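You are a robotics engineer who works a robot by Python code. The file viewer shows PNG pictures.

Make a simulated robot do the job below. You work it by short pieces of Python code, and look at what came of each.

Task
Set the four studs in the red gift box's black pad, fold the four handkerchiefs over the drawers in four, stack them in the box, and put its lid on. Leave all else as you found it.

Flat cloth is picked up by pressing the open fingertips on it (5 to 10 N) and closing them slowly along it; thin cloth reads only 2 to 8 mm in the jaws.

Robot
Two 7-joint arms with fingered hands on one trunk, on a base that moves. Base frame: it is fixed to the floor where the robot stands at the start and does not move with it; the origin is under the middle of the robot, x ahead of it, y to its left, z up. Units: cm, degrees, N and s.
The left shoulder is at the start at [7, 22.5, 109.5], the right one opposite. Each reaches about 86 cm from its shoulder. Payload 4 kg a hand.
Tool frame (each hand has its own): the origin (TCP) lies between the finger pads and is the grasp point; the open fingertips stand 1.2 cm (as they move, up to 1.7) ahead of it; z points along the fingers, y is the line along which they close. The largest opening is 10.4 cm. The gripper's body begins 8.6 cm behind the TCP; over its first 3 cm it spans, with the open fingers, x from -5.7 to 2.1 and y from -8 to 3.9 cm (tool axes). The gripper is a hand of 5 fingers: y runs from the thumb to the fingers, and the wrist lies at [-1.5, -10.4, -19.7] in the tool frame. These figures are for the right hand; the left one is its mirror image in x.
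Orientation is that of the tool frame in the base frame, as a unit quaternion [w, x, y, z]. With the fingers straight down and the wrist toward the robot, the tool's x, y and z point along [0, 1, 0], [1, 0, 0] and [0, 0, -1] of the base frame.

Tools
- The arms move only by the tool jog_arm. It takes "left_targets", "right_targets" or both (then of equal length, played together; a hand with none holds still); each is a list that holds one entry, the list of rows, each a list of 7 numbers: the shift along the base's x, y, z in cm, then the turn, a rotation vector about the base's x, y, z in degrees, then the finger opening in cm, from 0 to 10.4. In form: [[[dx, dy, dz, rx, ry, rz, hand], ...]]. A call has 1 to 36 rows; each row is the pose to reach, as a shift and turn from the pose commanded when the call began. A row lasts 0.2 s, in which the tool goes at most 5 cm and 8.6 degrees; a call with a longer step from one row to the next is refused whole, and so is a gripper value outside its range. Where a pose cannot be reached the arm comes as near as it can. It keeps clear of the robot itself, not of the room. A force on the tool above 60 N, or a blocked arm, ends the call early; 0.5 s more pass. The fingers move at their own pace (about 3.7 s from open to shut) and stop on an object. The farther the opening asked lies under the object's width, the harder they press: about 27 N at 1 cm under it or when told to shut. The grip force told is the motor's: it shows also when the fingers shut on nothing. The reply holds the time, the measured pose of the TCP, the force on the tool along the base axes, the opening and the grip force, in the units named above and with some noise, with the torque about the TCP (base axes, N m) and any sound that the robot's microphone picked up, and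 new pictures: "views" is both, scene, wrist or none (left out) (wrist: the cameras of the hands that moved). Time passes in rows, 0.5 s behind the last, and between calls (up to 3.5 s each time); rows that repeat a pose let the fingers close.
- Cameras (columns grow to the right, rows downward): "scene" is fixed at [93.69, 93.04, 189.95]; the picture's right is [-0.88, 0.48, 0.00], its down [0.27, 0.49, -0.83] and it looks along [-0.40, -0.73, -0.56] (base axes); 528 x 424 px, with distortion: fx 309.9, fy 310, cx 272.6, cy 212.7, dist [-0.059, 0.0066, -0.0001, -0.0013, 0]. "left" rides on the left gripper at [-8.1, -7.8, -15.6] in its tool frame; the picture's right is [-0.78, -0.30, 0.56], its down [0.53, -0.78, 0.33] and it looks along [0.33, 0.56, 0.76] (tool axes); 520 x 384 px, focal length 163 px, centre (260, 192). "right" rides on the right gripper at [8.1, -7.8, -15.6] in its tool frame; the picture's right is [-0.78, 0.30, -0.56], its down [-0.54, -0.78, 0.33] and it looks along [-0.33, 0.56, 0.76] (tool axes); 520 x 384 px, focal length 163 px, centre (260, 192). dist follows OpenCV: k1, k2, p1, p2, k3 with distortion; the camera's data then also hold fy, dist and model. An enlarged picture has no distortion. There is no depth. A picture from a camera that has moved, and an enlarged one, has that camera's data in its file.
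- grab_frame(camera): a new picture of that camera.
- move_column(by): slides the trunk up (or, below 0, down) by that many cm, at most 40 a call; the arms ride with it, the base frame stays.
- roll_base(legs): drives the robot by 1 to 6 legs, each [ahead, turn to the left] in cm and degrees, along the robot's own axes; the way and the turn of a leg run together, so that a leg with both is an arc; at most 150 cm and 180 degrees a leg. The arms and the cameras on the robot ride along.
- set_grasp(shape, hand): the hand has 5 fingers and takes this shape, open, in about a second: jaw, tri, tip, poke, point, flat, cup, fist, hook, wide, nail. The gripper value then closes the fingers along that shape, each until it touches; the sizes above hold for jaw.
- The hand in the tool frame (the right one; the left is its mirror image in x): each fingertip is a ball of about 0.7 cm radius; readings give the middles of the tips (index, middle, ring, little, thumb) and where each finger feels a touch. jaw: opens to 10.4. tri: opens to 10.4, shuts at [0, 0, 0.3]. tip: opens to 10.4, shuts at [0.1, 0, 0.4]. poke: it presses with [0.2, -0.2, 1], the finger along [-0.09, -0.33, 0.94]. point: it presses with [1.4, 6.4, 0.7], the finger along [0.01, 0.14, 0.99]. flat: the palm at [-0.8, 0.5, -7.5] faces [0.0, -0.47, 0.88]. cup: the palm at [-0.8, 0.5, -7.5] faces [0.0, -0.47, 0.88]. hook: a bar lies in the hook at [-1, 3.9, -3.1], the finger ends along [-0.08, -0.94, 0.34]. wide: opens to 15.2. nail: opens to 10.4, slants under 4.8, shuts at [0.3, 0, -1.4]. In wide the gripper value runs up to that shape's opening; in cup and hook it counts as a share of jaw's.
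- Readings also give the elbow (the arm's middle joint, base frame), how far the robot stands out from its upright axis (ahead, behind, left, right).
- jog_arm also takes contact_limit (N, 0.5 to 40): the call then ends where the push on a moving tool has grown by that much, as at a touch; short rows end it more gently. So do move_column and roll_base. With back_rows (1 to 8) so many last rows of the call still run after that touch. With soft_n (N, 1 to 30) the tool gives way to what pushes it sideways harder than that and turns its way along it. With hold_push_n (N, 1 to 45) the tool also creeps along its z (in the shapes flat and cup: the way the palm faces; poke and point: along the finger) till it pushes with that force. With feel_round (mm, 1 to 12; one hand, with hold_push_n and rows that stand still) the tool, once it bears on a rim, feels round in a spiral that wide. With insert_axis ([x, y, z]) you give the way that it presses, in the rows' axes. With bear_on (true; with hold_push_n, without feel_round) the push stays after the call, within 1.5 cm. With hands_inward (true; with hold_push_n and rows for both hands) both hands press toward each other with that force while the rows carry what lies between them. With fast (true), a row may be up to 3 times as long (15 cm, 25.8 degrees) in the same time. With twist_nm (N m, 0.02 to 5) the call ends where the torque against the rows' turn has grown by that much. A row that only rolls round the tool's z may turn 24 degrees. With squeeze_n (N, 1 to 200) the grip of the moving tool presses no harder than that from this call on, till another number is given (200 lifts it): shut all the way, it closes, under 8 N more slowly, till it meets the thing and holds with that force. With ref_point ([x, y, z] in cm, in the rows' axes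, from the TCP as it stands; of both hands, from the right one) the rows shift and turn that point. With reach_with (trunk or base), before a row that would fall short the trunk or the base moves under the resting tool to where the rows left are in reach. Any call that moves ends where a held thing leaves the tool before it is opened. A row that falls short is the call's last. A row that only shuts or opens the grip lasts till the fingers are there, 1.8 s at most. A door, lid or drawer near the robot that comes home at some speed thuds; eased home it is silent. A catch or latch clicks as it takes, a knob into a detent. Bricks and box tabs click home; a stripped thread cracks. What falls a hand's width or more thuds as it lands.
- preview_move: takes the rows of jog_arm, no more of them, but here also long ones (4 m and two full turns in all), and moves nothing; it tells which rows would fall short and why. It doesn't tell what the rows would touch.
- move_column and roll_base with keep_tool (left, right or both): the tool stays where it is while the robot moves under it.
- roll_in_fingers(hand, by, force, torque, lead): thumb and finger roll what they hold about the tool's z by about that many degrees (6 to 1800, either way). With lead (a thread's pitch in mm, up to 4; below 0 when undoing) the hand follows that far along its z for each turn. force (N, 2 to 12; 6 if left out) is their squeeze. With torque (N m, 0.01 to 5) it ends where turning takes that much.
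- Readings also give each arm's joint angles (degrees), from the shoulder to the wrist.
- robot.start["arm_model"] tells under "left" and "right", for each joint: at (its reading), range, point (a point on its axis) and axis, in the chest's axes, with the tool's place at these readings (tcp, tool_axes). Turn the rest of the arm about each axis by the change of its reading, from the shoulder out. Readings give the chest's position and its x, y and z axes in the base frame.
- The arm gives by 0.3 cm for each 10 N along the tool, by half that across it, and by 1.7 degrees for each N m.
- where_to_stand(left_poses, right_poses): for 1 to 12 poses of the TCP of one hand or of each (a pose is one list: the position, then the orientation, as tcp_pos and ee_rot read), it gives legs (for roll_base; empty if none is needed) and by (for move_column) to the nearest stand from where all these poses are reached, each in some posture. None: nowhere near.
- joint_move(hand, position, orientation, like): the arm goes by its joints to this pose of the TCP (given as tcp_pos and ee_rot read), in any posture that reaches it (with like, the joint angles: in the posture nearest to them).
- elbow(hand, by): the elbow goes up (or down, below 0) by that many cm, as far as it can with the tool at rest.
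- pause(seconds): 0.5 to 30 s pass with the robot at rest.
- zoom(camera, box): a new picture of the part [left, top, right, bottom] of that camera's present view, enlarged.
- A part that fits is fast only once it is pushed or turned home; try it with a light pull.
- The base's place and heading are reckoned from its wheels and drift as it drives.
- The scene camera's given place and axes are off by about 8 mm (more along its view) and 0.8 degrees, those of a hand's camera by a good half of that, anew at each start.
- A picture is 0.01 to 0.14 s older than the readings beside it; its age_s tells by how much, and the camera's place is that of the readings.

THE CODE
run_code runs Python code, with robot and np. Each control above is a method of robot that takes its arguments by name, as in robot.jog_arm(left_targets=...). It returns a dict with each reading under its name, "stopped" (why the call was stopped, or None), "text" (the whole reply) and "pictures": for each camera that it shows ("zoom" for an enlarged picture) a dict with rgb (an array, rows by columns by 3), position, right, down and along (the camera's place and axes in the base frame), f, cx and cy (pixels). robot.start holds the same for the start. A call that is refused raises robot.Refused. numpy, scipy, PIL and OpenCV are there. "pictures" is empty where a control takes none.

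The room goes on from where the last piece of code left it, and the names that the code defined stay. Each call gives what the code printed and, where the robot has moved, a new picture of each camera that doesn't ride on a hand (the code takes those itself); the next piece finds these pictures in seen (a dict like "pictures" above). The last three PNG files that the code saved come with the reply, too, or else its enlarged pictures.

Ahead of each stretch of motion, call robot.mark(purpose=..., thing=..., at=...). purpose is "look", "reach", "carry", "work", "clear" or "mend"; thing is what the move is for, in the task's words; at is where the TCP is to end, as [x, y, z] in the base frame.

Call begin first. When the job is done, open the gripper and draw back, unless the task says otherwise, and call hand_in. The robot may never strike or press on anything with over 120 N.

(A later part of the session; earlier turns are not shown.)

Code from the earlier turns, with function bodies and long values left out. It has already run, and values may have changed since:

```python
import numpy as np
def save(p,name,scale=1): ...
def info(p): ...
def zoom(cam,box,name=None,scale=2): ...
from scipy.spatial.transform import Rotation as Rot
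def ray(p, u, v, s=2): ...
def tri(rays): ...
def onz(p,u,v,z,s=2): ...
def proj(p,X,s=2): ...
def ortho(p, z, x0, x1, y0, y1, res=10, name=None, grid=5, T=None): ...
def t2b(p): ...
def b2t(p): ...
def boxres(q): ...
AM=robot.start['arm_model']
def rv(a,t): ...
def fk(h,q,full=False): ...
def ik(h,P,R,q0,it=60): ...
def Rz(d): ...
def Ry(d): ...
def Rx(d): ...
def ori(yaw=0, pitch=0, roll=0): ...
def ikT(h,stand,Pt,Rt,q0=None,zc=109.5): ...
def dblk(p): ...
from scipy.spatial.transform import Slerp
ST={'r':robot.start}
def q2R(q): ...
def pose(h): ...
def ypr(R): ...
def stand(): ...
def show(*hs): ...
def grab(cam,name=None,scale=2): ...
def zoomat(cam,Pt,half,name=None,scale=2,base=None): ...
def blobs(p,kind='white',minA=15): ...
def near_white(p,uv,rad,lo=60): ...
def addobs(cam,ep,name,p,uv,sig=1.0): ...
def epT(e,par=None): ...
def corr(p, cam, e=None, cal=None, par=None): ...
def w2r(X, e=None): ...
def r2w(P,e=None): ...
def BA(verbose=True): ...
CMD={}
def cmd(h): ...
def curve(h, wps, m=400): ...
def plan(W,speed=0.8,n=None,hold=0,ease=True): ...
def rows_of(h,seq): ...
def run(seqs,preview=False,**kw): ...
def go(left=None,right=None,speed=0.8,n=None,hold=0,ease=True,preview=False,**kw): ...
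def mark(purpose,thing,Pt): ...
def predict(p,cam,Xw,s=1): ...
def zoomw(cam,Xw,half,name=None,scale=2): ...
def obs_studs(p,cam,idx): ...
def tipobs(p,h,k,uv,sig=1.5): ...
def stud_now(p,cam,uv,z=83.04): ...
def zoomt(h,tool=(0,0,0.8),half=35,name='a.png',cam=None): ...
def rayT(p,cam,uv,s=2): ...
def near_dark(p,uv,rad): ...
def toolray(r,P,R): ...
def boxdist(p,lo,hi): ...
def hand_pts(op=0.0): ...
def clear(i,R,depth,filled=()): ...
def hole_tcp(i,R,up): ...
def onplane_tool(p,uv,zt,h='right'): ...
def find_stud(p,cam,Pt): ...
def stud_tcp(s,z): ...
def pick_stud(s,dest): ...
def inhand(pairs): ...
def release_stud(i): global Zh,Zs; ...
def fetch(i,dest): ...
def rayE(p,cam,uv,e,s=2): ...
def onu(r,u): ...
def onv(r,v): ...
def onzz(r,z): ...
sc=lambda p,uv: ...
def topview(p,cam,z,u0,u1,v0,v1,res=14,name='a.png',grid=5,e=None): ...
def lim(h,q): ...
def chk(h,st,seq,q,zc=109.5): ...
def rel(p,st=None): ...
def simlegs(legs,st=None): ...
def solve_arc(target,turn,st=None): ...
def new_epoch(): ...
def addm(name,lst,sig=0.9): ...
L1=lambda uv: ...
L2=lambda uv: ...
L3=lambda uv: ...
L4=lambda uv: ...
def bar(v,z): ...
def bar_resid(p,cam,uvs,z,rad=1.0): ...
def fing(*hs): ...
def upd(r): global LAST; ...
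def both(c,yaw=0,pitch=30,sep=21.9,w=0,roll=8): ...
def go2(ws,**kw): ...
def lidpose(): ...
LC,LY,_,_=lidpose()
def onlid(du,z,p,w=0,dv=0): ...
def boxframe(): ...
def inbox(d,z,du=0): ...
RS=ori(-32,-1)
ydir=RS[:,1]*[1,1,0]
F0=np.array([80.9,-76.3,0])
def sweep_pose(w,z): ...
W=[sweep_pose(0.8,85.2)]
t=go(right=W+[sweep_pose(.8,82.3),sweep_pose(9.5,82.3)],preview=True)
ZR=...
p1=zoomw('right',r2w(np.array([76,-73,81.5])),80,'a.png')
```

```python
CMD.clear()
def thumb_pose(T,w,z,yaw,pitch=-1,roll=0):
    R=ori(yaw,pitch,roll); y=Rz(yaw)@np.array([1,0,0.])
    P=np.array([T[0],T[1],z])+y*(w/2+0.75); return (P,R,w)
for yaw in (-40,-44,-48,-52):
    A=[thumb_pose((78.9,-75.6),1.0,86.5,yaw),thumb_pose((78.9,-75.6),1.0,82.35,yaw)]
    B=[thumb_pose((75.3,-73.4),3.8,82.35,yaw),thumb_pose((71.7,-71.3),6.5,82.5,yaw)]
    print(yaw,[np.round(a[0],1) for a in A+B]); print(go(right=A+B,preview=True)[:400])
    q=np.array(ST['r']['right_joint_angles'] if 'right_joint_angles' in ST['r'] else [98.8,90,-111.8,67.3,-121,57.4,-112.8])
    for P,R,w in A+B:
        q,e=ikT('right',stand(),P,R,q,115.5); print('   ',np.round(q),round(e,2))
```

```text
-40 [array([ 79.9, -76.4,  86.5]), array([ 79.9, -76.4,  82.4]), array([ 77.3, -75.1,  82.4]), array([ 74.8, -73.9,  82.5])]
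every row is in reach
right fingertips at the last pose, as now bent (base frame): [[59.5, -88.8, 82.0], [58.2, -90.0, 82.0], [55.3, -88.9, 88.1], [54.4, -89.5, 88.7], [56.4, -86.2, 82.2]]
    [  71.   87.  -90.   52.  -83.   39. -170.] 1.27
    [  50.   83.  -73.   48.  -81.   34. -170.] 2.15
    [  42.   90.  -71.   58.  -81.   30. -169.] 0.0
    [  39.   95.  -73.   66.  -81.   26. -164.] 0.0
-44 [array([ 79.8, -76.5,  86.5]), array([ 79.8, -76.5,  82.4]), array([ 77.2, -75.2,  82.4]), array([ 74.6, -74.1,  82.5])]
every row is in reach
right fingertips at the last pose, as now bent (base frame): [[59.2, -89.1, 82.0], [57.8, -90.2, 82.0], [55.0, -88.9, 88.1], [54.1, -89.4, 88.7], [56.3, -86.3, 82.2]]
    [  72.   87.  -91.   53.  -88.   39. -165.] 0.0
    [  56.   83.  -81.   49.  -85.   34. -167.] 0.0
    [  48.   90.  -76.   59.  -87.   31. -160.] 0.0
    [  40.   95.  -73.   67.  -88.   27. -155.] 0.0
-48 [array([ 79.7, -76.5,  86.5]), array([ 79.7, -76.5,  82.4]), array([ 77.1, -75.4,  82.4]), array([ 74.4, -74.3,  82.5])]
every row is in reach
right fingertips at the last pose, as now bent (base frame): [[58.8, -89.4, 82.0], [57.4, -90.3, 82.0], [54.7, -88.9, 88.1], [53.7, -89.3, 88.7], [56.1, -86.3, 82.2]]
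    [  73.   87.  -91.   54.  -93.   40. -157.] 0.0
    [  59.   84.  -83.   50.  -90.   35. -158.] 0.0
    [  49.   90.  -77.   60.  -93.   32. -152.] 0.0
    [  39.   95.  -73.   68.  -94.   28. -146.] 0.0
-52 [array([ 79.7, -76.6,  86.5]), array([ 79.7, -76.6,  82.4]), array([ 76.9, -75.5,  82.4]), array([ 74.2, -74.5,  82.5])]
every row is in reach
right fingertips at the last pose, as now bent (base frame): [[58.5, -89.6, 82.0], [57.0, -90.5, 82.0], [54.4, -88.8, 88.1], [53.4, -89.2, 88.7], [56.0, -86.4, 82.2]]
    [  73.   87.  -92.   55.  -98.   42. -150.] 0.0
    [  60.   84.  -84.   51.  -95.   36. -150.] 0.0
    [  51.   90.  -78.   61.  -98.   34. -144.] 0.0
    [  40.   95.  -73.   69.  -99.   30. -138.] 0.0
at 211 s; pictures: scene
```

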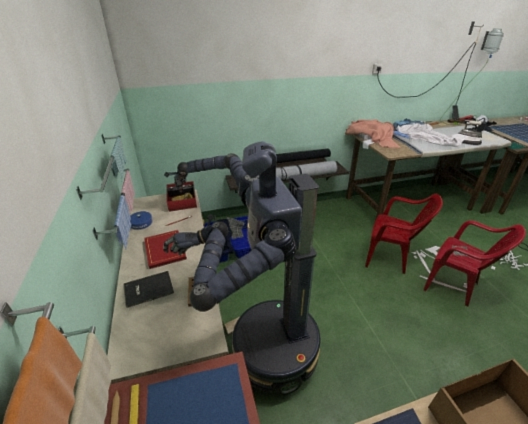

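```python
yaw=-45
A=[thumb_pose((78.9,-75.6),1.0,86.5,yaw),thumb_pose((78.9,-75.6),1.0,82.4,yaw)]
mark('mend','yellow handkerchief',A[-1][0])
r=go(right=A,speed=0.6,hold=1)
show('right'); print(r['stopped'], r['text'][-500:])
p1=zoomw('right',r2w(np.array([76,-73,81.5])),90,'a.png')
```

```text
t 213.5 stopped None stand [36.27  3.15  0.9 ] chest z 115.56
  right [ 79.85 -76.4   82.34] ypr [-44.9  -0.9   0. ] w 0.89 grip 0.0 F [-0.5  -0.52  1.2 ] q [84.4, 83.5, -115.8, 50.1, -78.6, 30.5, -165.3]
None [-0.82, 1.21, 0.37], [-2.54, -0.71, -5.49], [-3.76, -0.72, -6.14], [-0.02, -1.24, 0.29]]
right_joint angles: [84.4, 83.5, -115.8, 50.1, -78.6, 30.5, -165.3]
right_elbow: [37.9, -60.9, 114.2]
right joints allow a turn about the tool's z of: [70.0, 0.0]
trunk travel left (down, up): [-65.1, 28.9]
robot x, y, heading: [36.13, -4.52, -11.2]
stands out: [51.0, 27.0, 39.0, 86.0]
chest position: [36.41, -4.48, 115.56]
chest axes: [[0.981, -0.1942, -0.0001], [0.1942, 0.981, 0.0002], [0.0, -0.0002, 1.0]]
at 213 s; pictures: scene, a.png
```

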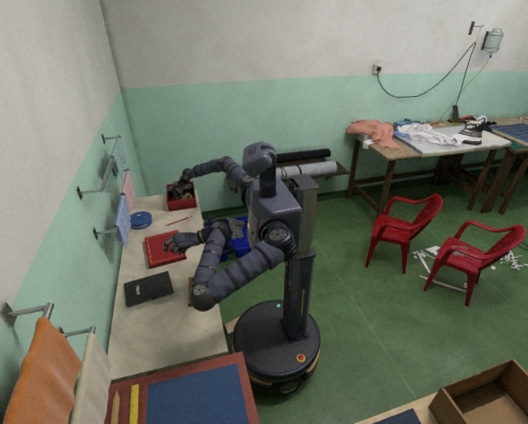

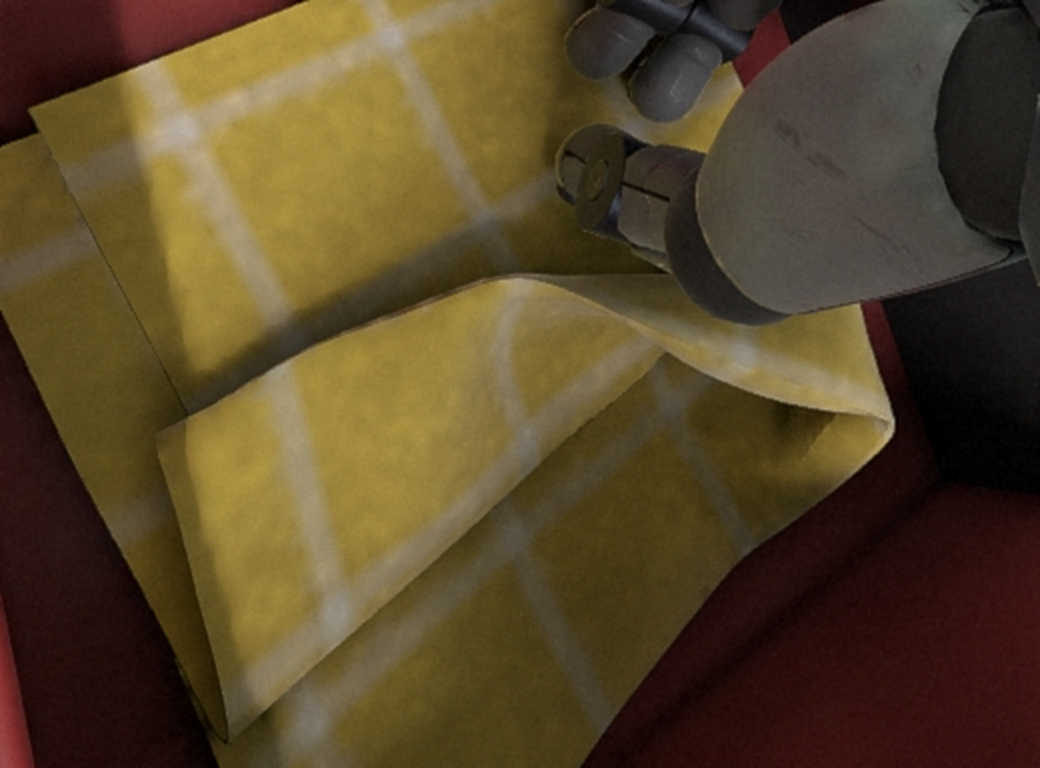

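```python
B=[thumb_pose((75.3,-73.6),3.4,82.4,yaw),thumb_pose((71.6,-71.4),6.0,82.55,yaw)]
mark('mend','yellow handkerchief',B[-1][0])
r=go(right=B,n=12,hold=1)
show('right'); print(r['stopped'])
p1=zoomw('right',r2w(np.array([75,-73,81.5])),110,'a.png')
pr=grab('right','r.png')
```

```text
t 216.1 stopped None stand [36.27  3.15  0.9 ] chest z 115.5
  right [ 74.22 -74.02  82.51] ypr [-45.   -0.8  -0.1] w 5.85 grip 0.0 F [ 0.02  1.33 -0.5 ] q [91.3, 97.1, -116.7, 68.7, -97.6, 32.3, -152.7]
None
at 216 s; pictures: scene, a.png, r.png
```

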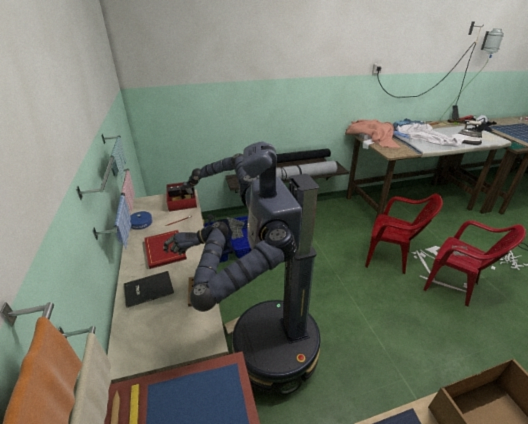

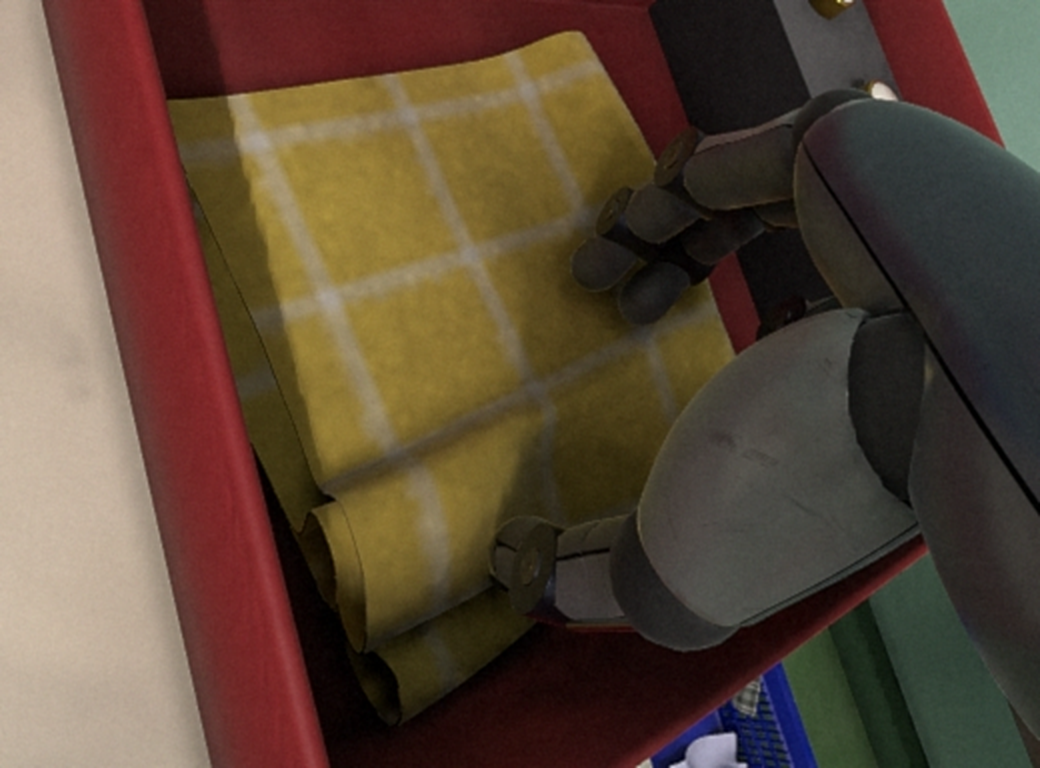

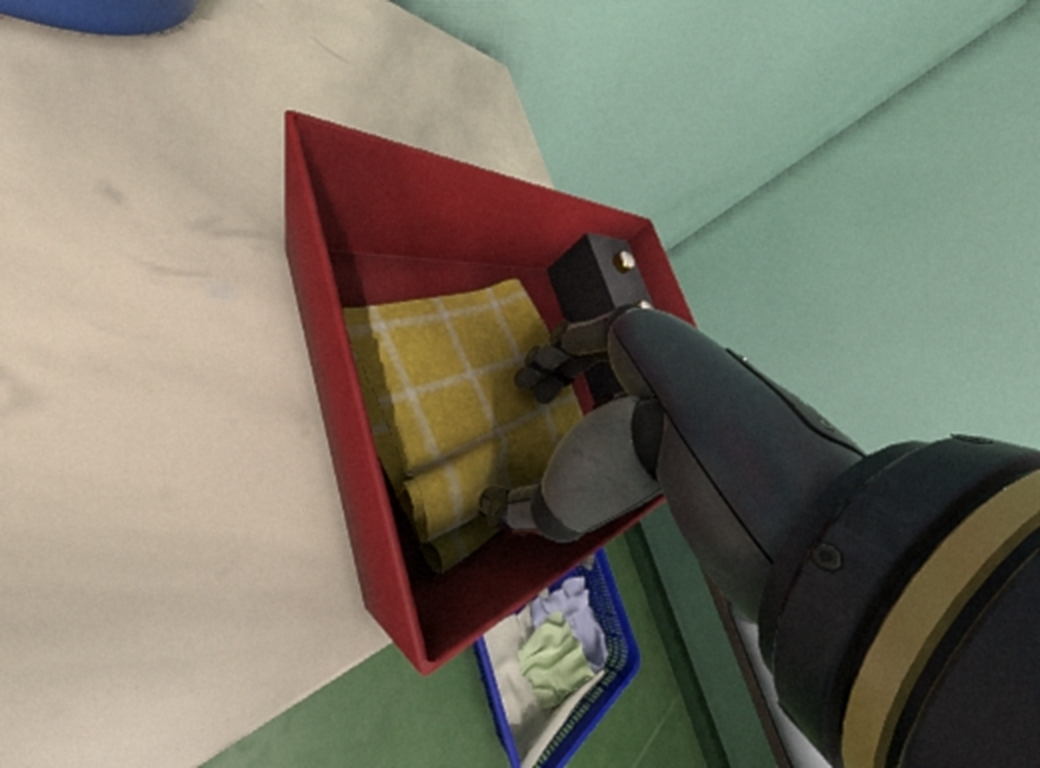

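```python
p2=zoomw('right',r2w(np.array([72,-69.5,82])),48,'a.png')
topview(p1,'right',81.3,66,90,-86,-62,res=30,name='b.png',grid=2)
o,d=rayT(p2,'right',(520,384)); print('cam',o)
```

```text
cam [ 74.23 -63.17  97.56]
at 216 s; pictures: a.png, b.png
```

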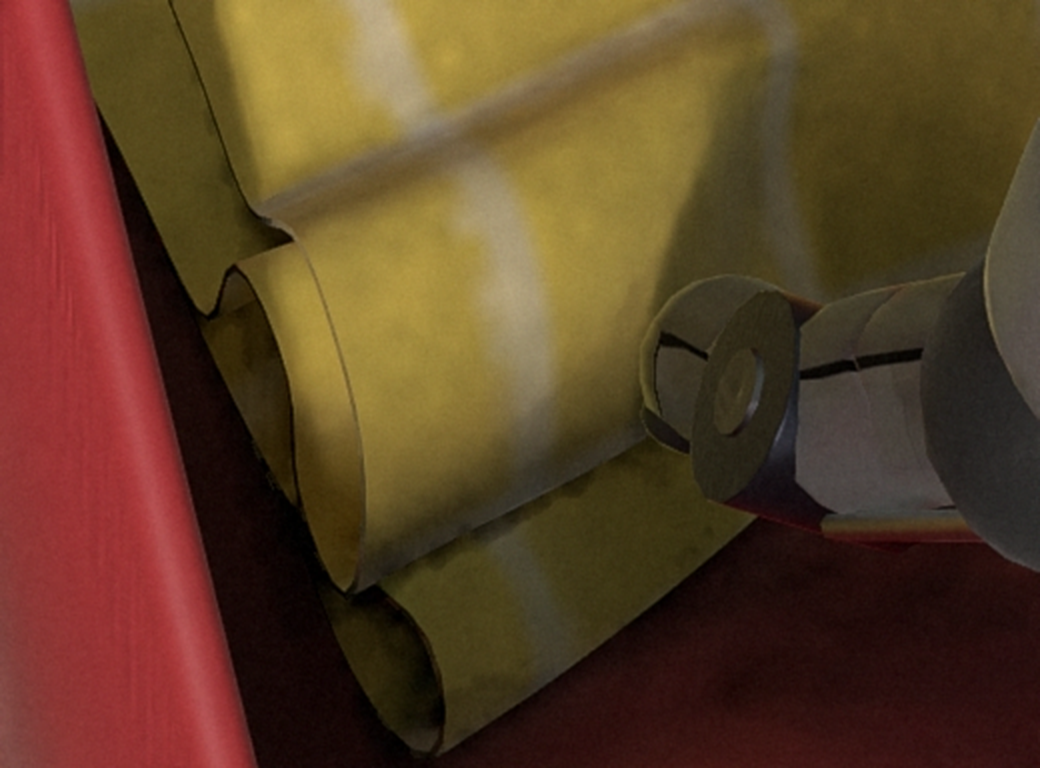

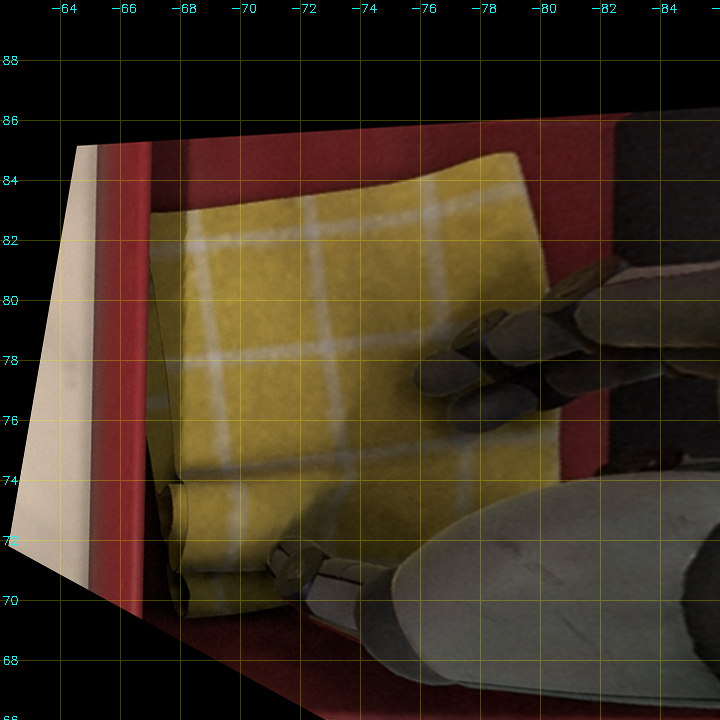

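```python
S=[thumb_pose((72.8,-71.2),7,84.2,yaw,2),thumb_pose((75.3,-69.8),8,83.7,yaw,4),thumb_pose((75.0,-69.4),8,82.45,yaw,4),thumb_pose((70.9,-69.5),8,82.45,yaw,4)]
print(go(right=S,preview=True)[:60])
mark('mend','yellow handkerchief',S[-1][0])
r=go(right=S,n=15)
show('right'); print(r['stopped'])
p2=zoomw('right',r2w(np.array([73,-71,82])),70,'a.png')
U=[thumb_pose((71.5,-69.7),7.5,85,yaw,3),(np.array([77.5,-72.5,91.]),ori(-45,3),6)]
mark('clear','yellow handkerchief',U[-1][0])
r=go(right=U,speed=0.6)
show('right')
p1=zoomw('right',r2w(np.array([77,-74,81.5])),75,'b.png')
topview(p1,'right',81.2,66,90,-86,-62,res=30,name='c.png',grid=2)
```

```text
every row is in reach
right fingertips at the last pose, as 
t 219.4 stopped None stand [36.27  3.15  0.9 ] chest z 115.5
  right [ 74.33 -72.81  82.37] ypr [-44.9   3.9  -0.2] w 7.99 grip 0.1 F [1.09 0.64 0.3 ] q [87.1, 99.9, -114.5, 76.1, -111.7, 27.6, -138.2]
None
t 221.0 stopped None stand [36.27  3.15  0.9 ] chest z 115.66
  right [ 77.51 -72.43  90.93] ypr [-44.9   3.2  -0. ] w 5.92 grip 0.0 F [ 0.01  1.84 -0.5 ] q [94.2, 100.0, -103.3, 77.1, -109.5, 44.9, -147.0]
at 221 s; pictures: scene, a.png, b.png, c.png
```

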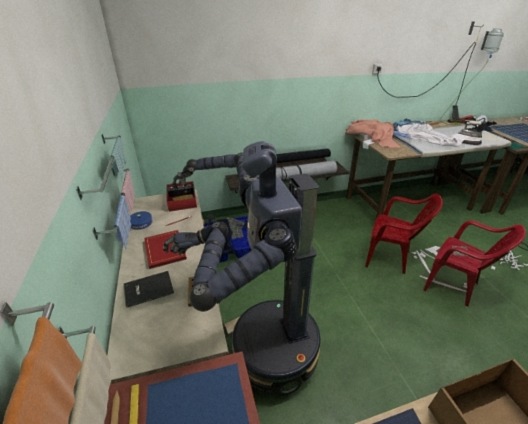

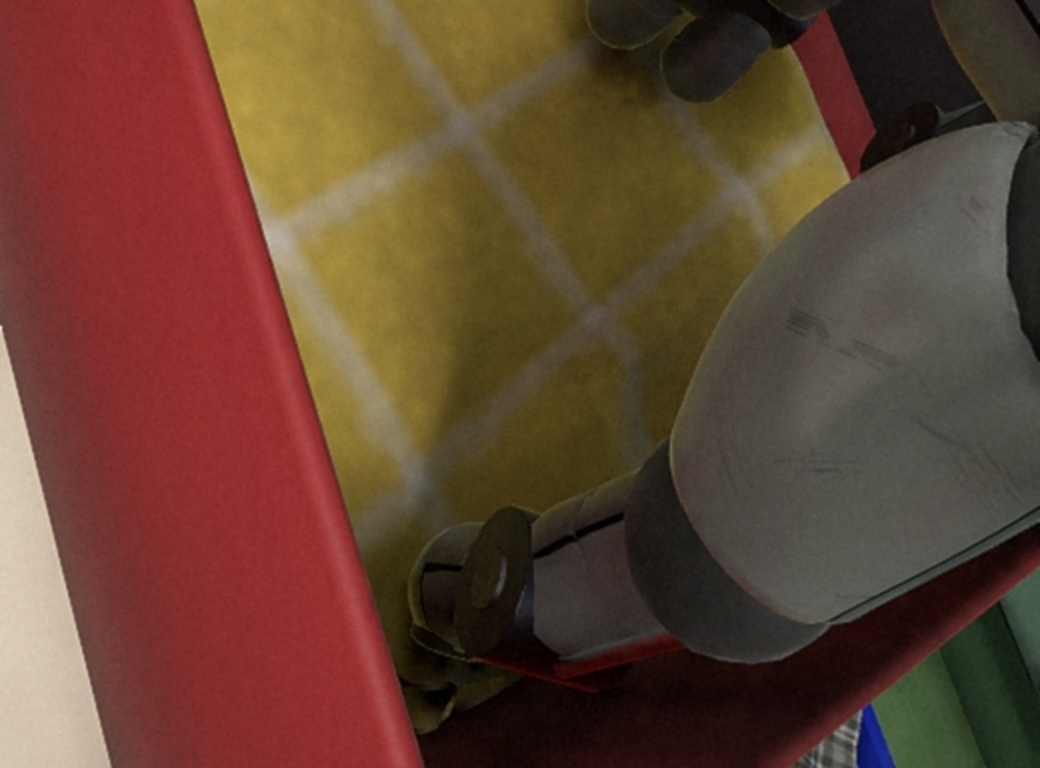

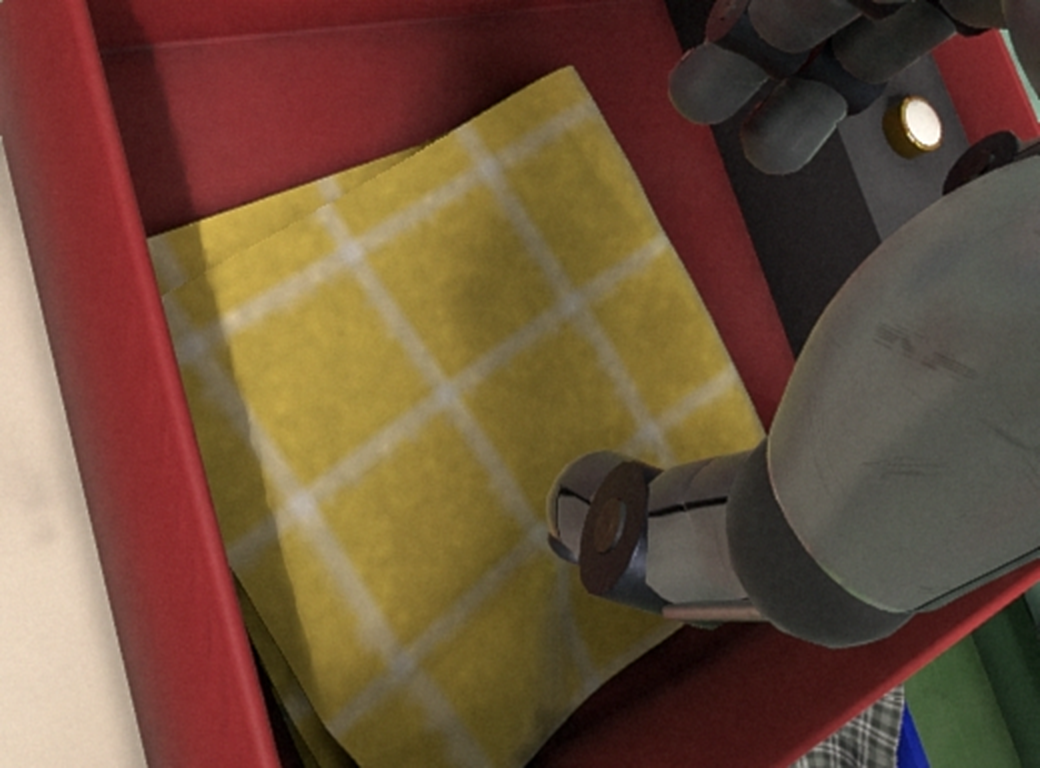

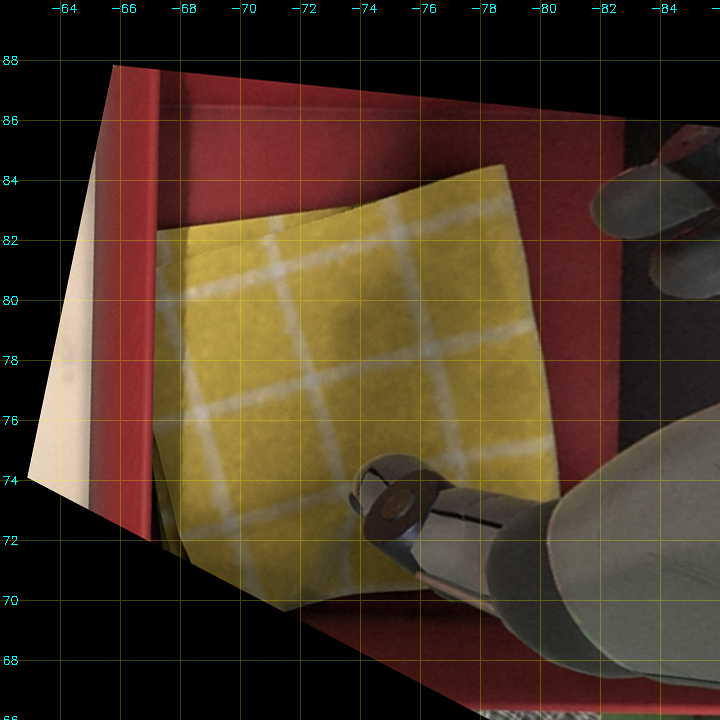

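```python
p2=zoomw('right',r2w(np.array([71,-71,82])),50,'a.png')
pr=grab('right','r.png')
topview(pr,'right',87.44,64,92,-92,-60,res=26,name='c.png',grid=2)
```

```text
at 221 s; pictures: a.png, r.png, c.png
```

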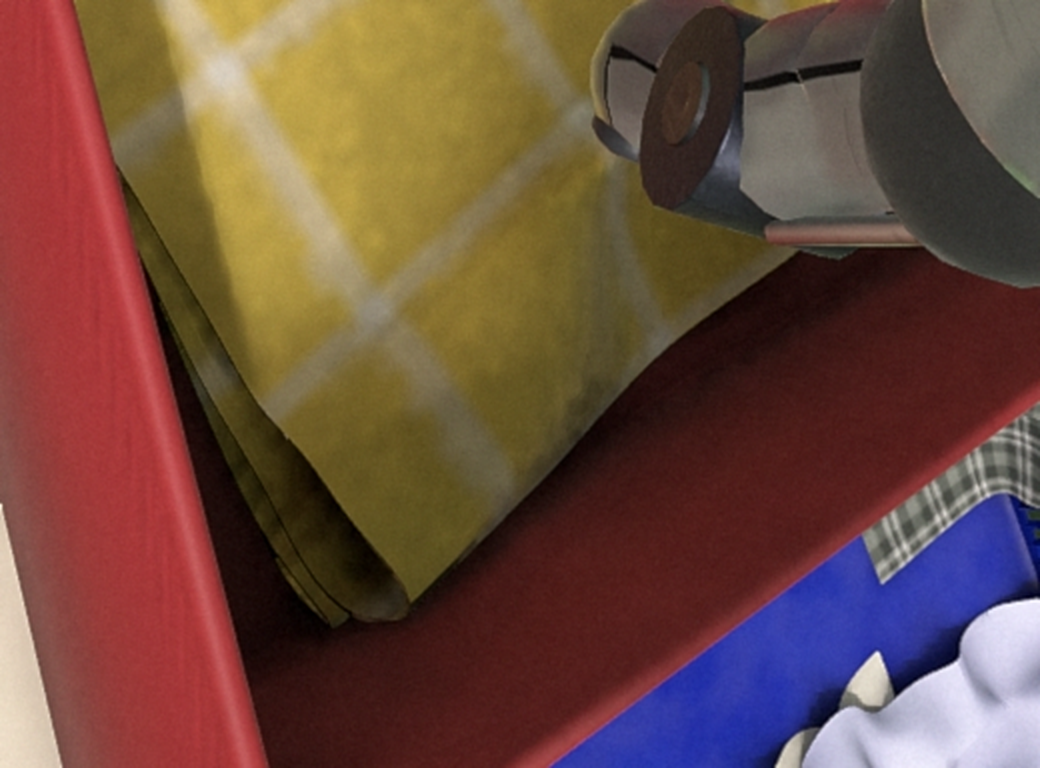

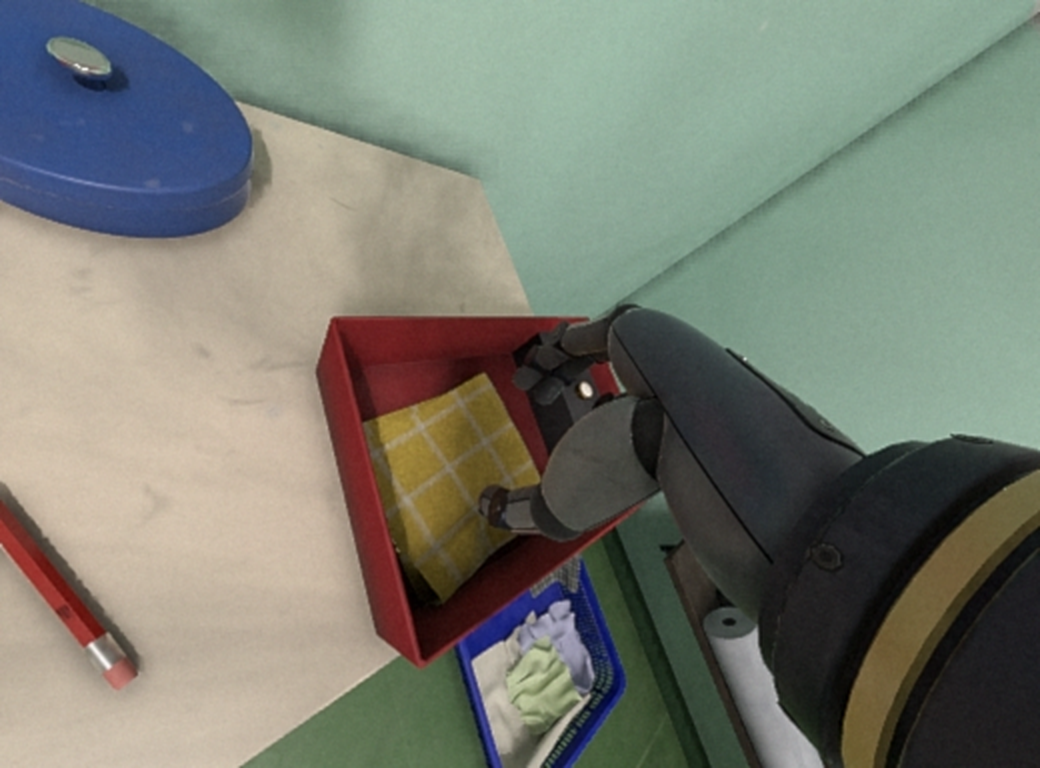

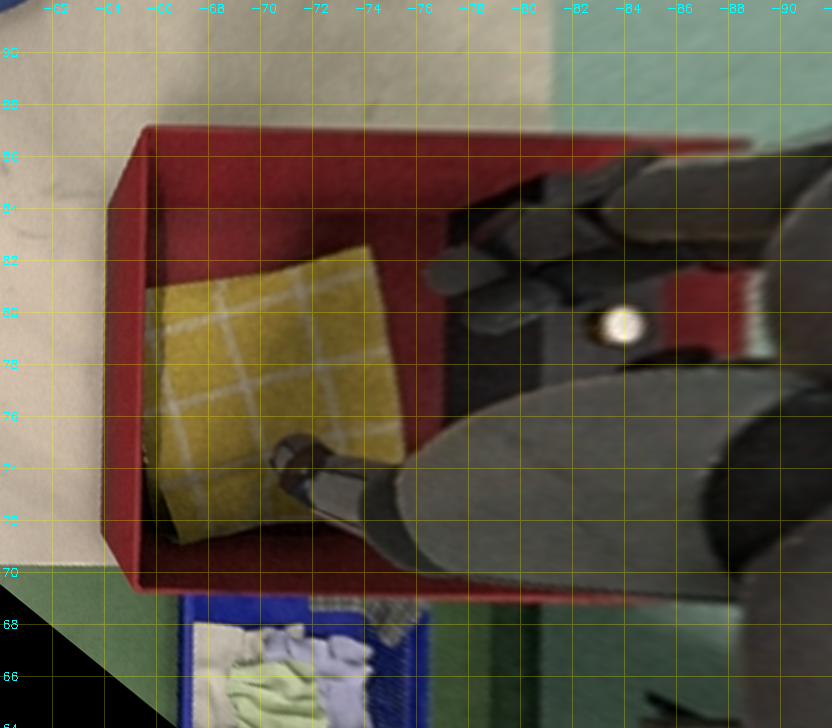

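```python
def two(c,yaw,w,sep=8.4,far='right',pl=0,pr=0):
    c=np.array(c,float); d=Rz(yaw)@np.array([sep/2,0,0])*(1 if far=='left' else -1)
    return (c+d,ori(yaw-90,pl),w),(c-d,ori(yaw+90,pr),w)
for far in ('right','left'):
  for sep in (7,8.4,10):
    L,R_=two((90,-28.2,86),7,4.5,sep,far)
    Lm=(L[0]+[0,12,10],ori(-45,10),4.5); Rm=(np.array([84,-50,97.]),ori(30,10),4.5)
    t=go(left=[Lm,(L[0]+[0,0,5],L[1],4.5),L],right=[Rm,(R_[0]+[0,0,5],R_[1],4.5),R_],preview=True)
    print(far,sep,t[:420].replace('\n',' | '))
```

```text
right 7 left hand would fall short: row 21, 22, 23, 24, 25 (row 21: the arm would meet the robot's body; short by 0.7 cm and 3.0 degrees; no clear posture reaches the last pose from here; it does with the base 10.0 cm ahead and 0.0 to the left and the trunk moved by -15.0; it does with the tool turned by [-15.0, 1.0, 0.0] degrees about the base axes; with reach_with the robot looks for a place from which the rows are in reac
right 8.4 left hand would fall short: row 21, 22, 23, 24, 25 (row 21: the arm would meet the robot's body; short by 0.6 cm and 2.0 degrees; no clear posture reaches the last pose from here; it does with the base 10.0 cm ahead and 0.0 to the left and the trunk moved by -15.0; it does with the tool turned by [-15.0, 1.0, 0.0] degrees about the base axes; with reach_with the robot looks for a place from which the rows are in reac
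right 10 left hand would fall short: row 21, 22, 23, 24, 25 (row 21: the arm would meet the robot's body; short by 0.5 cm and 2.0 degrees; no clear posture reaches the last pose from here; it does with the base 10.0 cm ahead and 0.0 to the left and the trunk moved by -15.0; it does with the tool turned by [-15.0, 1.0, 0.0] degrees about the base axes; with reach_with the robot looks for a place from which the rows are in reac
left 7 left hand would fall short: row 19, 20, 21, 22, 23, 24, 25 (row 19: the arm would meet the robot's body; short by 0.5 cm and 1.0 degrees; no clear posture reaches the last pose from here; it does with the base 20.0 cm ahead and 0.0 to the left; it does with the tool turned by [-23.0, -19.0, 0.0] degrees about the base axes; with reach_with the robot looks for a place from which the rows are in reach) | right hand would
left 8.4 left hand would fall short: row 19, 20, 21, 22, 23, 24, 25 (row 19: the arm would meet the robot's body; short by 0.7 cm and 2.0 degrees; no clear posture reaches the last pose from here; it does with the base 20.0 cm ahead and 0.0 to the left; with reach_with the robot looks for a place from which the rows are in reach) | right hand would fall short: row 5, 6, 7, 8, 9, 10, 11, 12, 13, 14, 15, 16, 17, 18, 19, 20, 21, 2
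left 10 left hand would fall short: row 19, 20, 21, 22, 23, 24, 25 (row 19: the arm would meet the robot's body; short by 1.1 cm and 3.0 degrees; no clear posture reaches the last pose from here; it does with the base 20.0 cm ahead and 0.0 to the left; with reach_with the robot looks for a place from which the rows are in reach) | right hand would fall short: row 5, 6, 7, 8, 9, 10, 11, 12, 13, 14, 15, 16, 17, 18, 19, 20, 21, 2
at 221 s; pictures: scene
```

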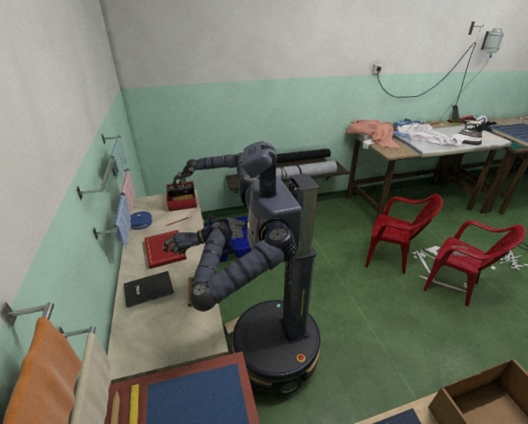

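```python
for far in ('right','left'):
  for sep in (5,7,8.4,10):
    L,R_=two((82,3,90),0,4.5,sep,far)
    Lm=(L[0]+[0,14,8],ori(-60,10),4.5); Rm=(np.array([80,-40,98.]),ori(20,10),4.5); Rm2=(R_[0]+[0,-10,4],ori(70,5),4.5)
    t=go(left=[Lm,(L[0]+[0,8,4],L[1],4.5),L],right=[Rm,Rm2,R_],preview=True)
    print(far,sep,t[:300].replace('\n',' | '))
for h in ('left','right'):
    P,Rt,pts,ax=fk(h,AM[h]['at'],True); print(h,np.round(pts,1).tolist(),np.round(P,1))
```

```text
right 5 left hand would fall short: row 4, 5, 6, 7 (row 4: joint 4 at its end (1 is at the shoulder); short by 2.3 cm and 6.0 degrees; another posture of the arm reaches the last pose; with reach_with the robot looks for a place from which the rows are in reach) | right hand would fall short: row 7, 8, 9, 10,
right 7 left hand would fall short: row 3, 4, 5, 6, 7, 8, 9 (row 3: joint 4 at its end (1 is at the shoulder); short by 0.6 cm and 1.0 degrees; another posture of the arm reaches the last pose; with reach_with the robot looks for a place from which the rows are in reach) | right hand would fall short: row 7, 
right 8.4 left hand would fall short: row 3, 4, 5, 6, 7, 8, 9, 10 (row 3: joint 4 at its end (1 is at the shoulder); short by 0.8 cm and 2.0 degrees; another posture of the arm reaches the last pose; with reach_with the robot looks for a place from which the rows are in reach) | right hand would fall short: row
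right 10 left hand would fall short: row 3, 4, 5, 6, 7, 8, 9, 10, 11, 12 (row 3: joint 4 at its end (1 is at the shoulder); short by 1.0 cm and 2.0 degrees; another posture of the arm reaches the last pose; with reach_with the robot looks for a place from which the rows are in reach) | right hand would fall sh
left 5 right hand would fall short: row 7, 8, 9, 10, 11, 12, 13, 14, 15, 16, 17, 18, 19, 20, 21, 22, 23 (row 7: joint 7 at its end (1 is at the shoulder); short by 0.6 cm and 2.0 degrees; another posture of the arm reaches the last pose; with reach_with the robot looks for a place from which the rows are i
left 7 right hand would fall short: row 7, 8, 9, 10, 11, 12, 13, 14, 15, 16, 17, 18, 19, 20, 21, 22, 23 (row 7: joint 7 at its end (1 is at the shoulder); short by 0.5 cm and 1.0 degrees; another posture of the arm reaches the last pose; with reach_with the robot looks for a place from which the rows are i
left 8.4 right hand would fall short: row 7, 8, 9, 10, 11, 12, 13, 14, 15, 16, 17, 18, 19, 20, 21, 22, 23 (row 7: joint 7 at its end (1 is at the shoulder); short by 0.5 cm and 1.0 degrees; another posture of the arm reaches the last pose; with reach_with the robot looks for a place from which the rows are i
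left 10 right hand would fall short: row 7, 8, 9, 10, 11, 12, 13, 14, 15, 16, 17, 18, 19, 20, 21, 22, 23 (row 7: joint 7 at its end (1 is at the shoulder); short by 0.5 cm and 1.0 degrees; another posture of the arm reaches the last pose; with reach_with the robot looks for a place from which the rows are i
left [[7.0, 15.5, 0.0], [7.0, 22.5, 0.0], [15.6, 27.4, 0.4], [36.6, 37.0, 2.1], [39.6, 28.1, 5.9], [41.8, 8.5, 13.2], [45.1, 8.5, 8.8]] [52.2  7.  -6.5]
right [[7.0, -15.5, 0.0], [7.0, -22.5, 0.0], [11.4, -30.9, -2.9], [23.4, -49.8, -8.8], [29.4, -43.8, -3.4], [38.8, -28.7, 8.1], [42.1, -28.7, 3.7]] [ 49.2 -27.2 -11.6]
at 221 s; pictures: scene
```

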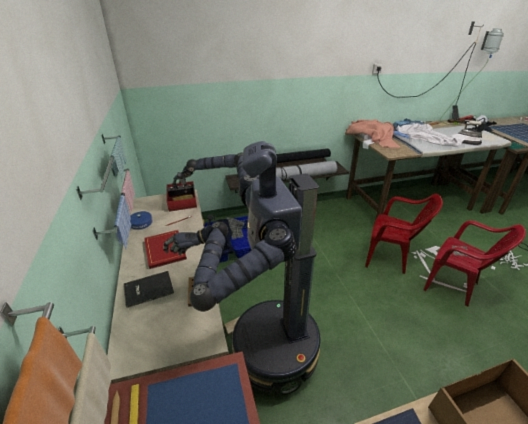

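```python
for h in ('left','right'):
    P,Rt,pts,ax=fk(h,AM[h]['at'],True); print(h,'j7 axis in tool',np.round(Rt.T@ax[6],2),'j6 pt',np.round(Rt.T@(pts[5]-P),1),'j7 pt',np.round(Rt.T@(pts[6]-P),1))
rng=np.random.default_rng(0)
def allsol(h,st,P,R,zc,n=30):
    lo,hi=np.array(AM[h]['range']).T; out=[]
    for k in range(n):
        q,e=ikT(h,st,P,R,lo+(hi-lo)*(0.1+0.8*rng.random(7)),zc)
        if e<0.2:
            el=fk(h,q,True)[2][3]
            out.append((q,el))
    return out
st=(35,-62,28)
L,R_=two((90,-28.2,83.6),7,0)
for h,p in (('left',L),('right',R_)):
    for q,el in allsol(h,st,p[0],p[1],112,24): print(h,np.round(q),np.round(el),round(lim(h,q)))
```

```text
left j7 axis in tool [-0.  -0.6 -0.8] j6 pt [  1.5 -10.4 -19.7] j7 pt [  1.5  -7.1 -15.3]
right j7 axis in tool [-0.   0.6  0.8] j6 pt [ -1.5 -10.4 -19.7] j7 pt [ -1.5  -7.1 -15.3]
left [  88.   15. -107.   49.  -41.   72.   91.] [39. 29. -1.] 38
left [ 67.  11. -51.  49.  87. -93. -80.] [ 37.  27. -12.] 22
left [ 70.  13. -60.  49.  95. -89. -80.] [ 38.  28. -10.] 26
left [ 62.   7. -36.  49.  73. -99. -81.] [ 37.  25. -14.] 16
left [ 67.  12. -53.  49.  89. -92. -80.] [ 38.  28. -11.] 23
left [  87.   16. -103.   49.  -45.   73.   92.] [39. 30. -2.] 39
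left [ 69.  13. -59.  49.  94. -89. -80.] [ 38.  28. -11.] 26
right [  88.    5. -108.   40.  -51.   48.  132.] [ 40. -23.  -2.] 28
right [  68.    0.  -46.   40. -113.   70.  136.] [ 38. -21. -11.] 23
right [  68.    1.  -49.   40. -110.   69.  136.] [ 38. -21. -11.] 24
right [  87.    5. -104.   40.  -54.   49.  133.] [ 40. -23.  -2.] 28
right [ 74.   4. -69.  40.  89. -61. -42.] [ 39. -23.  -8.] 27
right [ 80.   6. -87.  40. 106. -55. -43.] [ 40. -24.  -5.] 29
right [  86.    5. -104.   40.  -55.   49.  134.] [ 40. -24.  -3.] 28
right [ 78.   5. -79.  40.  99. -58. -42.] [ 39. -24.  -7.] 28
at 221 s; pictures: none, as the robot has not moved
```

```python
BO=np.array([78.2,-65.35,0]); BY=-0.9
def barposes(vl,vr,z,back=0,dz=0,du=0,w=0,p=55):
    out=[]
    for v,ro in ((vl,-8),(vr,8)):
        R=ori(-0.6,p,ro); out.append((bar(v,z)+(0.25-back)*R[:,2]+[du,0,dz],R,w))
    return tuple(out)
def cycle(vl,vr,z,far='right'):
    S=[('pre',barposes(vl,vr,z,6)),('bar',barposes(vl,vr,z)),('off',barposes(vl,vr,z,3,10.5,-6)),
       ('l1',onlid(6,30,34)),('l2',onlid(8.3,13,28)),('l3',onlid(-4.3,1.9,20)),('l4',onlid(-7.5,7,16))]
    c=LC.copy(); 
    L,R_=two(c+[0,0,5],LY,4.5,8.4,far)
    S+=[('m',((L[0]+[-2,7,1],ori(LY-50,8),4.5),(R_[0]+[-4,-7,1],ori(LY+50,8),4.5))),('pin',two(c+[0,0,1.4],LY,0,8.4,far)),('up',two(c+[0,0,14],LY,0,8.4,far)),
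        ('mid',two([83,-50,96],3,0,8.4,far)),('rim',two(inbox(2,92),BY,0,8.4,far)),('box',two(inbox(13.8,84.6),BY,0,8.4,far)),('out',two(inbox(12,96),BY,0,8.4,far))]
    return S
def trace(h,st,S,q,zc,verbose=True):
    i=0 if h=='left' else 1; res=[]; prev=None; worst=999
    for name,ps in S:
        P,R=ps[i][:2]; m=999; em=0
        if prev is None: steps=[(P,R)]
        else:
            n=int(max(np.linalg.norm(P-prev[0])/6,np.degrees(Rot.from_matrix(R@prev[1].T).magnitude())/12))+1
            sl=Slerp([0,1],Rot.from_matrix([prev[1],R])); steps=[(prev[0]+(P-prev[0])*t,sl(t).as_matrix()) for t in np.linspace(0,1,n+1)[1:]]
        for p,r in steps:
            Rb=Rz(st[2]); o=np.array([st[0],st[1],zc]); q,e=ik(h,Rb.T@(p-o),Rb.T@r,q,60 if prev is None else 18); m=min(m,lim(h,q)); em=max(em,e)
        prev=(P,R); res.append((name,q.copy(),m,em)); worst=min(worst,m if em<0.3 else -em)
        if verbose: print('   ',h,name,np.round(q).astype(int),'margin %.0f'%m,'' if em<.3 else 'ERR %.1f'%em)
    return worst,res
st=(35,-62,25)
S=cycle(-13.9,-35.6,109.93)
for h,q0 in (('left',[76,20,-85,100,6,-80,92]),('right',[76,20,-85,100,6,-80,92]),('right',[76,40,-85,100,-100,60,-100])):
    print(h,q0); trace(h,st,S,np.array(q0,float),114)
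```

```text
left [76, 20, -85, 100, 6, -80, 92]
    left pre [ 93  39 -92  65  17   6  80] margin 55 
    left bar [ 88  28 -89  49  15  11  78] margin 47 
    left off [ 112   43 -108   73   20    4   91] margin 39 
    left l1 [ 130   33 -142   84   38   -4   98] margin 5 
    left l2 [ 101   35 -122   75   38   -9   80] margin 13 
    left l3 [  81   53 -105   96   29  -21   71] margin 32 
    left l4 [  89   59 -105  105   48  -28   56] margin 39 
    left m [ 77  44 -83  78 113 -51 -47] margin 38 
    left pin [ 73  20 -75  52 109 -81 -82] margin 34 
    left up [ 83  21 -70  56 110 -90 -73] margin 25 
    left mid [ 80  15 -74  90 103 -75 -40] margin 29 
    left rim [ 77  -4 -82  92  92 -65 -24] margin 19 
    left box [ 69 -21 -89  73  83 -59 -25] margin 2 ERR 2.4
    left out [ 82 -21 -80  79  91 -66 -19] margin 2 ERR 0.9
right [76, 20, -85, 100, 6, -80, 92]
    right pre [ 80  12 -74  90 -13 -94  81] margin 21 
    right bar [ 76  11 -73  80 -17 -84  83] margin 26 
    right off [ 84   7 -64  91 -13 -99  68] margin 16 
    right l1 [ 74  13 -55  98   4 -98  66] margin 16 
    right l2 [ 60  16 -61  92  -2 -84  75] margin 21 
    right l3 [ 43  15 -66 104 -10 -94  82] margin 21 
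    right l4 [  45   11  -61  112   -6 -105   76] margin 10 
    right m [ 60  19 -61  91  39 -66  30] margin 18 
    right pin [ 73  -6 -61  27  83 -62 -51] margin 17 
    right up [ 83  -3 -61  34  85 -72 -41] margin 20 
    right mid [ 70  43 -60 103  88 -73 -14] margin 35 
    right rim [ 53  80 -54 125  99 -58 -25] margin 19 
    right box [ 41  98 -65 120 119 -42 -61] margin 19 
    right out [ 51 101 -52 124 122 -58 -48] margin 20 
right [76, 40, -85, 100, -100, 60, -100]
    right pre [ 121    4 -127   90 -149   87  -56] margin 15 
    right bar [ 114    3 -130   80 -153   80  -55] margin 11 
    right off [ 130    5 -121   91 -141   87  -64] margin 15 
    right l1 [ 123   17 -116   98 -134   76  -69] margin 27 
    right l2 [ 104   15 -120   92 -147   72  -61] margin 17 
    right l3 [  95   10 -123  104 -149   84  -46] margin 15 
    right l4 [ 102   11 -119  112 -139   86  -47] margin 20 
    right m [  98   21 -114   91 -125   37 -117] margin 21 
    right pin [  77   -7  -72   21  -83   58 -170] margin 2 ERR 26.7
    right up [  86   -5  -66   28  -88   69 -170] margin 2 ERR 24.8
    right mid [  75   45  -67  103  -89   68 -170] margin 2 ERR 16.1
    right rim [  48   78  -48  125  -83   61 -170] margin 2 ERR 14.0
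    right box [  42   95  -61  117  -65   45 -170] margin 2 ERR 27.9
    right out [  74   96  -71  122  -63   64 -170] margin 2 ERR 25.0
at 221 s; pictures: none, as the robot has not moved
```

```python
import time
t0=time.time()
for st in [(35,-62,8),(35,-62,13),(37,-63,10),(33,-61,12)]:
    for far in ('left',):
        S=cycle(-13.9,-35.6,109.93,far)
        o=[]
        for h in ('left','right'):
            w,res=trace(h,st,S,np.array([76,20,-85,100,6,-80,92.]),113,False)
            o.append('%s worst %.0f minj2 %.0f minj4 %.0f'%(h,w,min(r[1][1] for r in res),min(r[1][3] for r in res)))
        print(st,far,round(dblk(st),1),o)
print(time.time()-t0)
pz=zoom('scene',[190,190,290,280],'a.png')
pb=zoom('right',[200,250,360,384],'b.png')
```

```text
(35, -62, 8) left 29.8 ['left worst -3 minj2 -8 minj4 44', 'right worst -5 minj2 -21 minj4 28']
(35, -62, 13) left 29.8 ['left worst 2 minj2 -15 minj4 32', 'right worst 10 minj2 -13 minj4 41']
(37, -63, 10) left 30.1 ['left worst -9 minj2 -7 minj4 48', 'right worst 4 minj2 -19 minj4 38']
(33, -61, 12) left 29.7 ['left worst 5 minj2 -18 minj4 20', 'right worst 7 minj2 -16 minj4 34']
1.7292239665985107
at 221 s; pictures: a.png, b.png
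```

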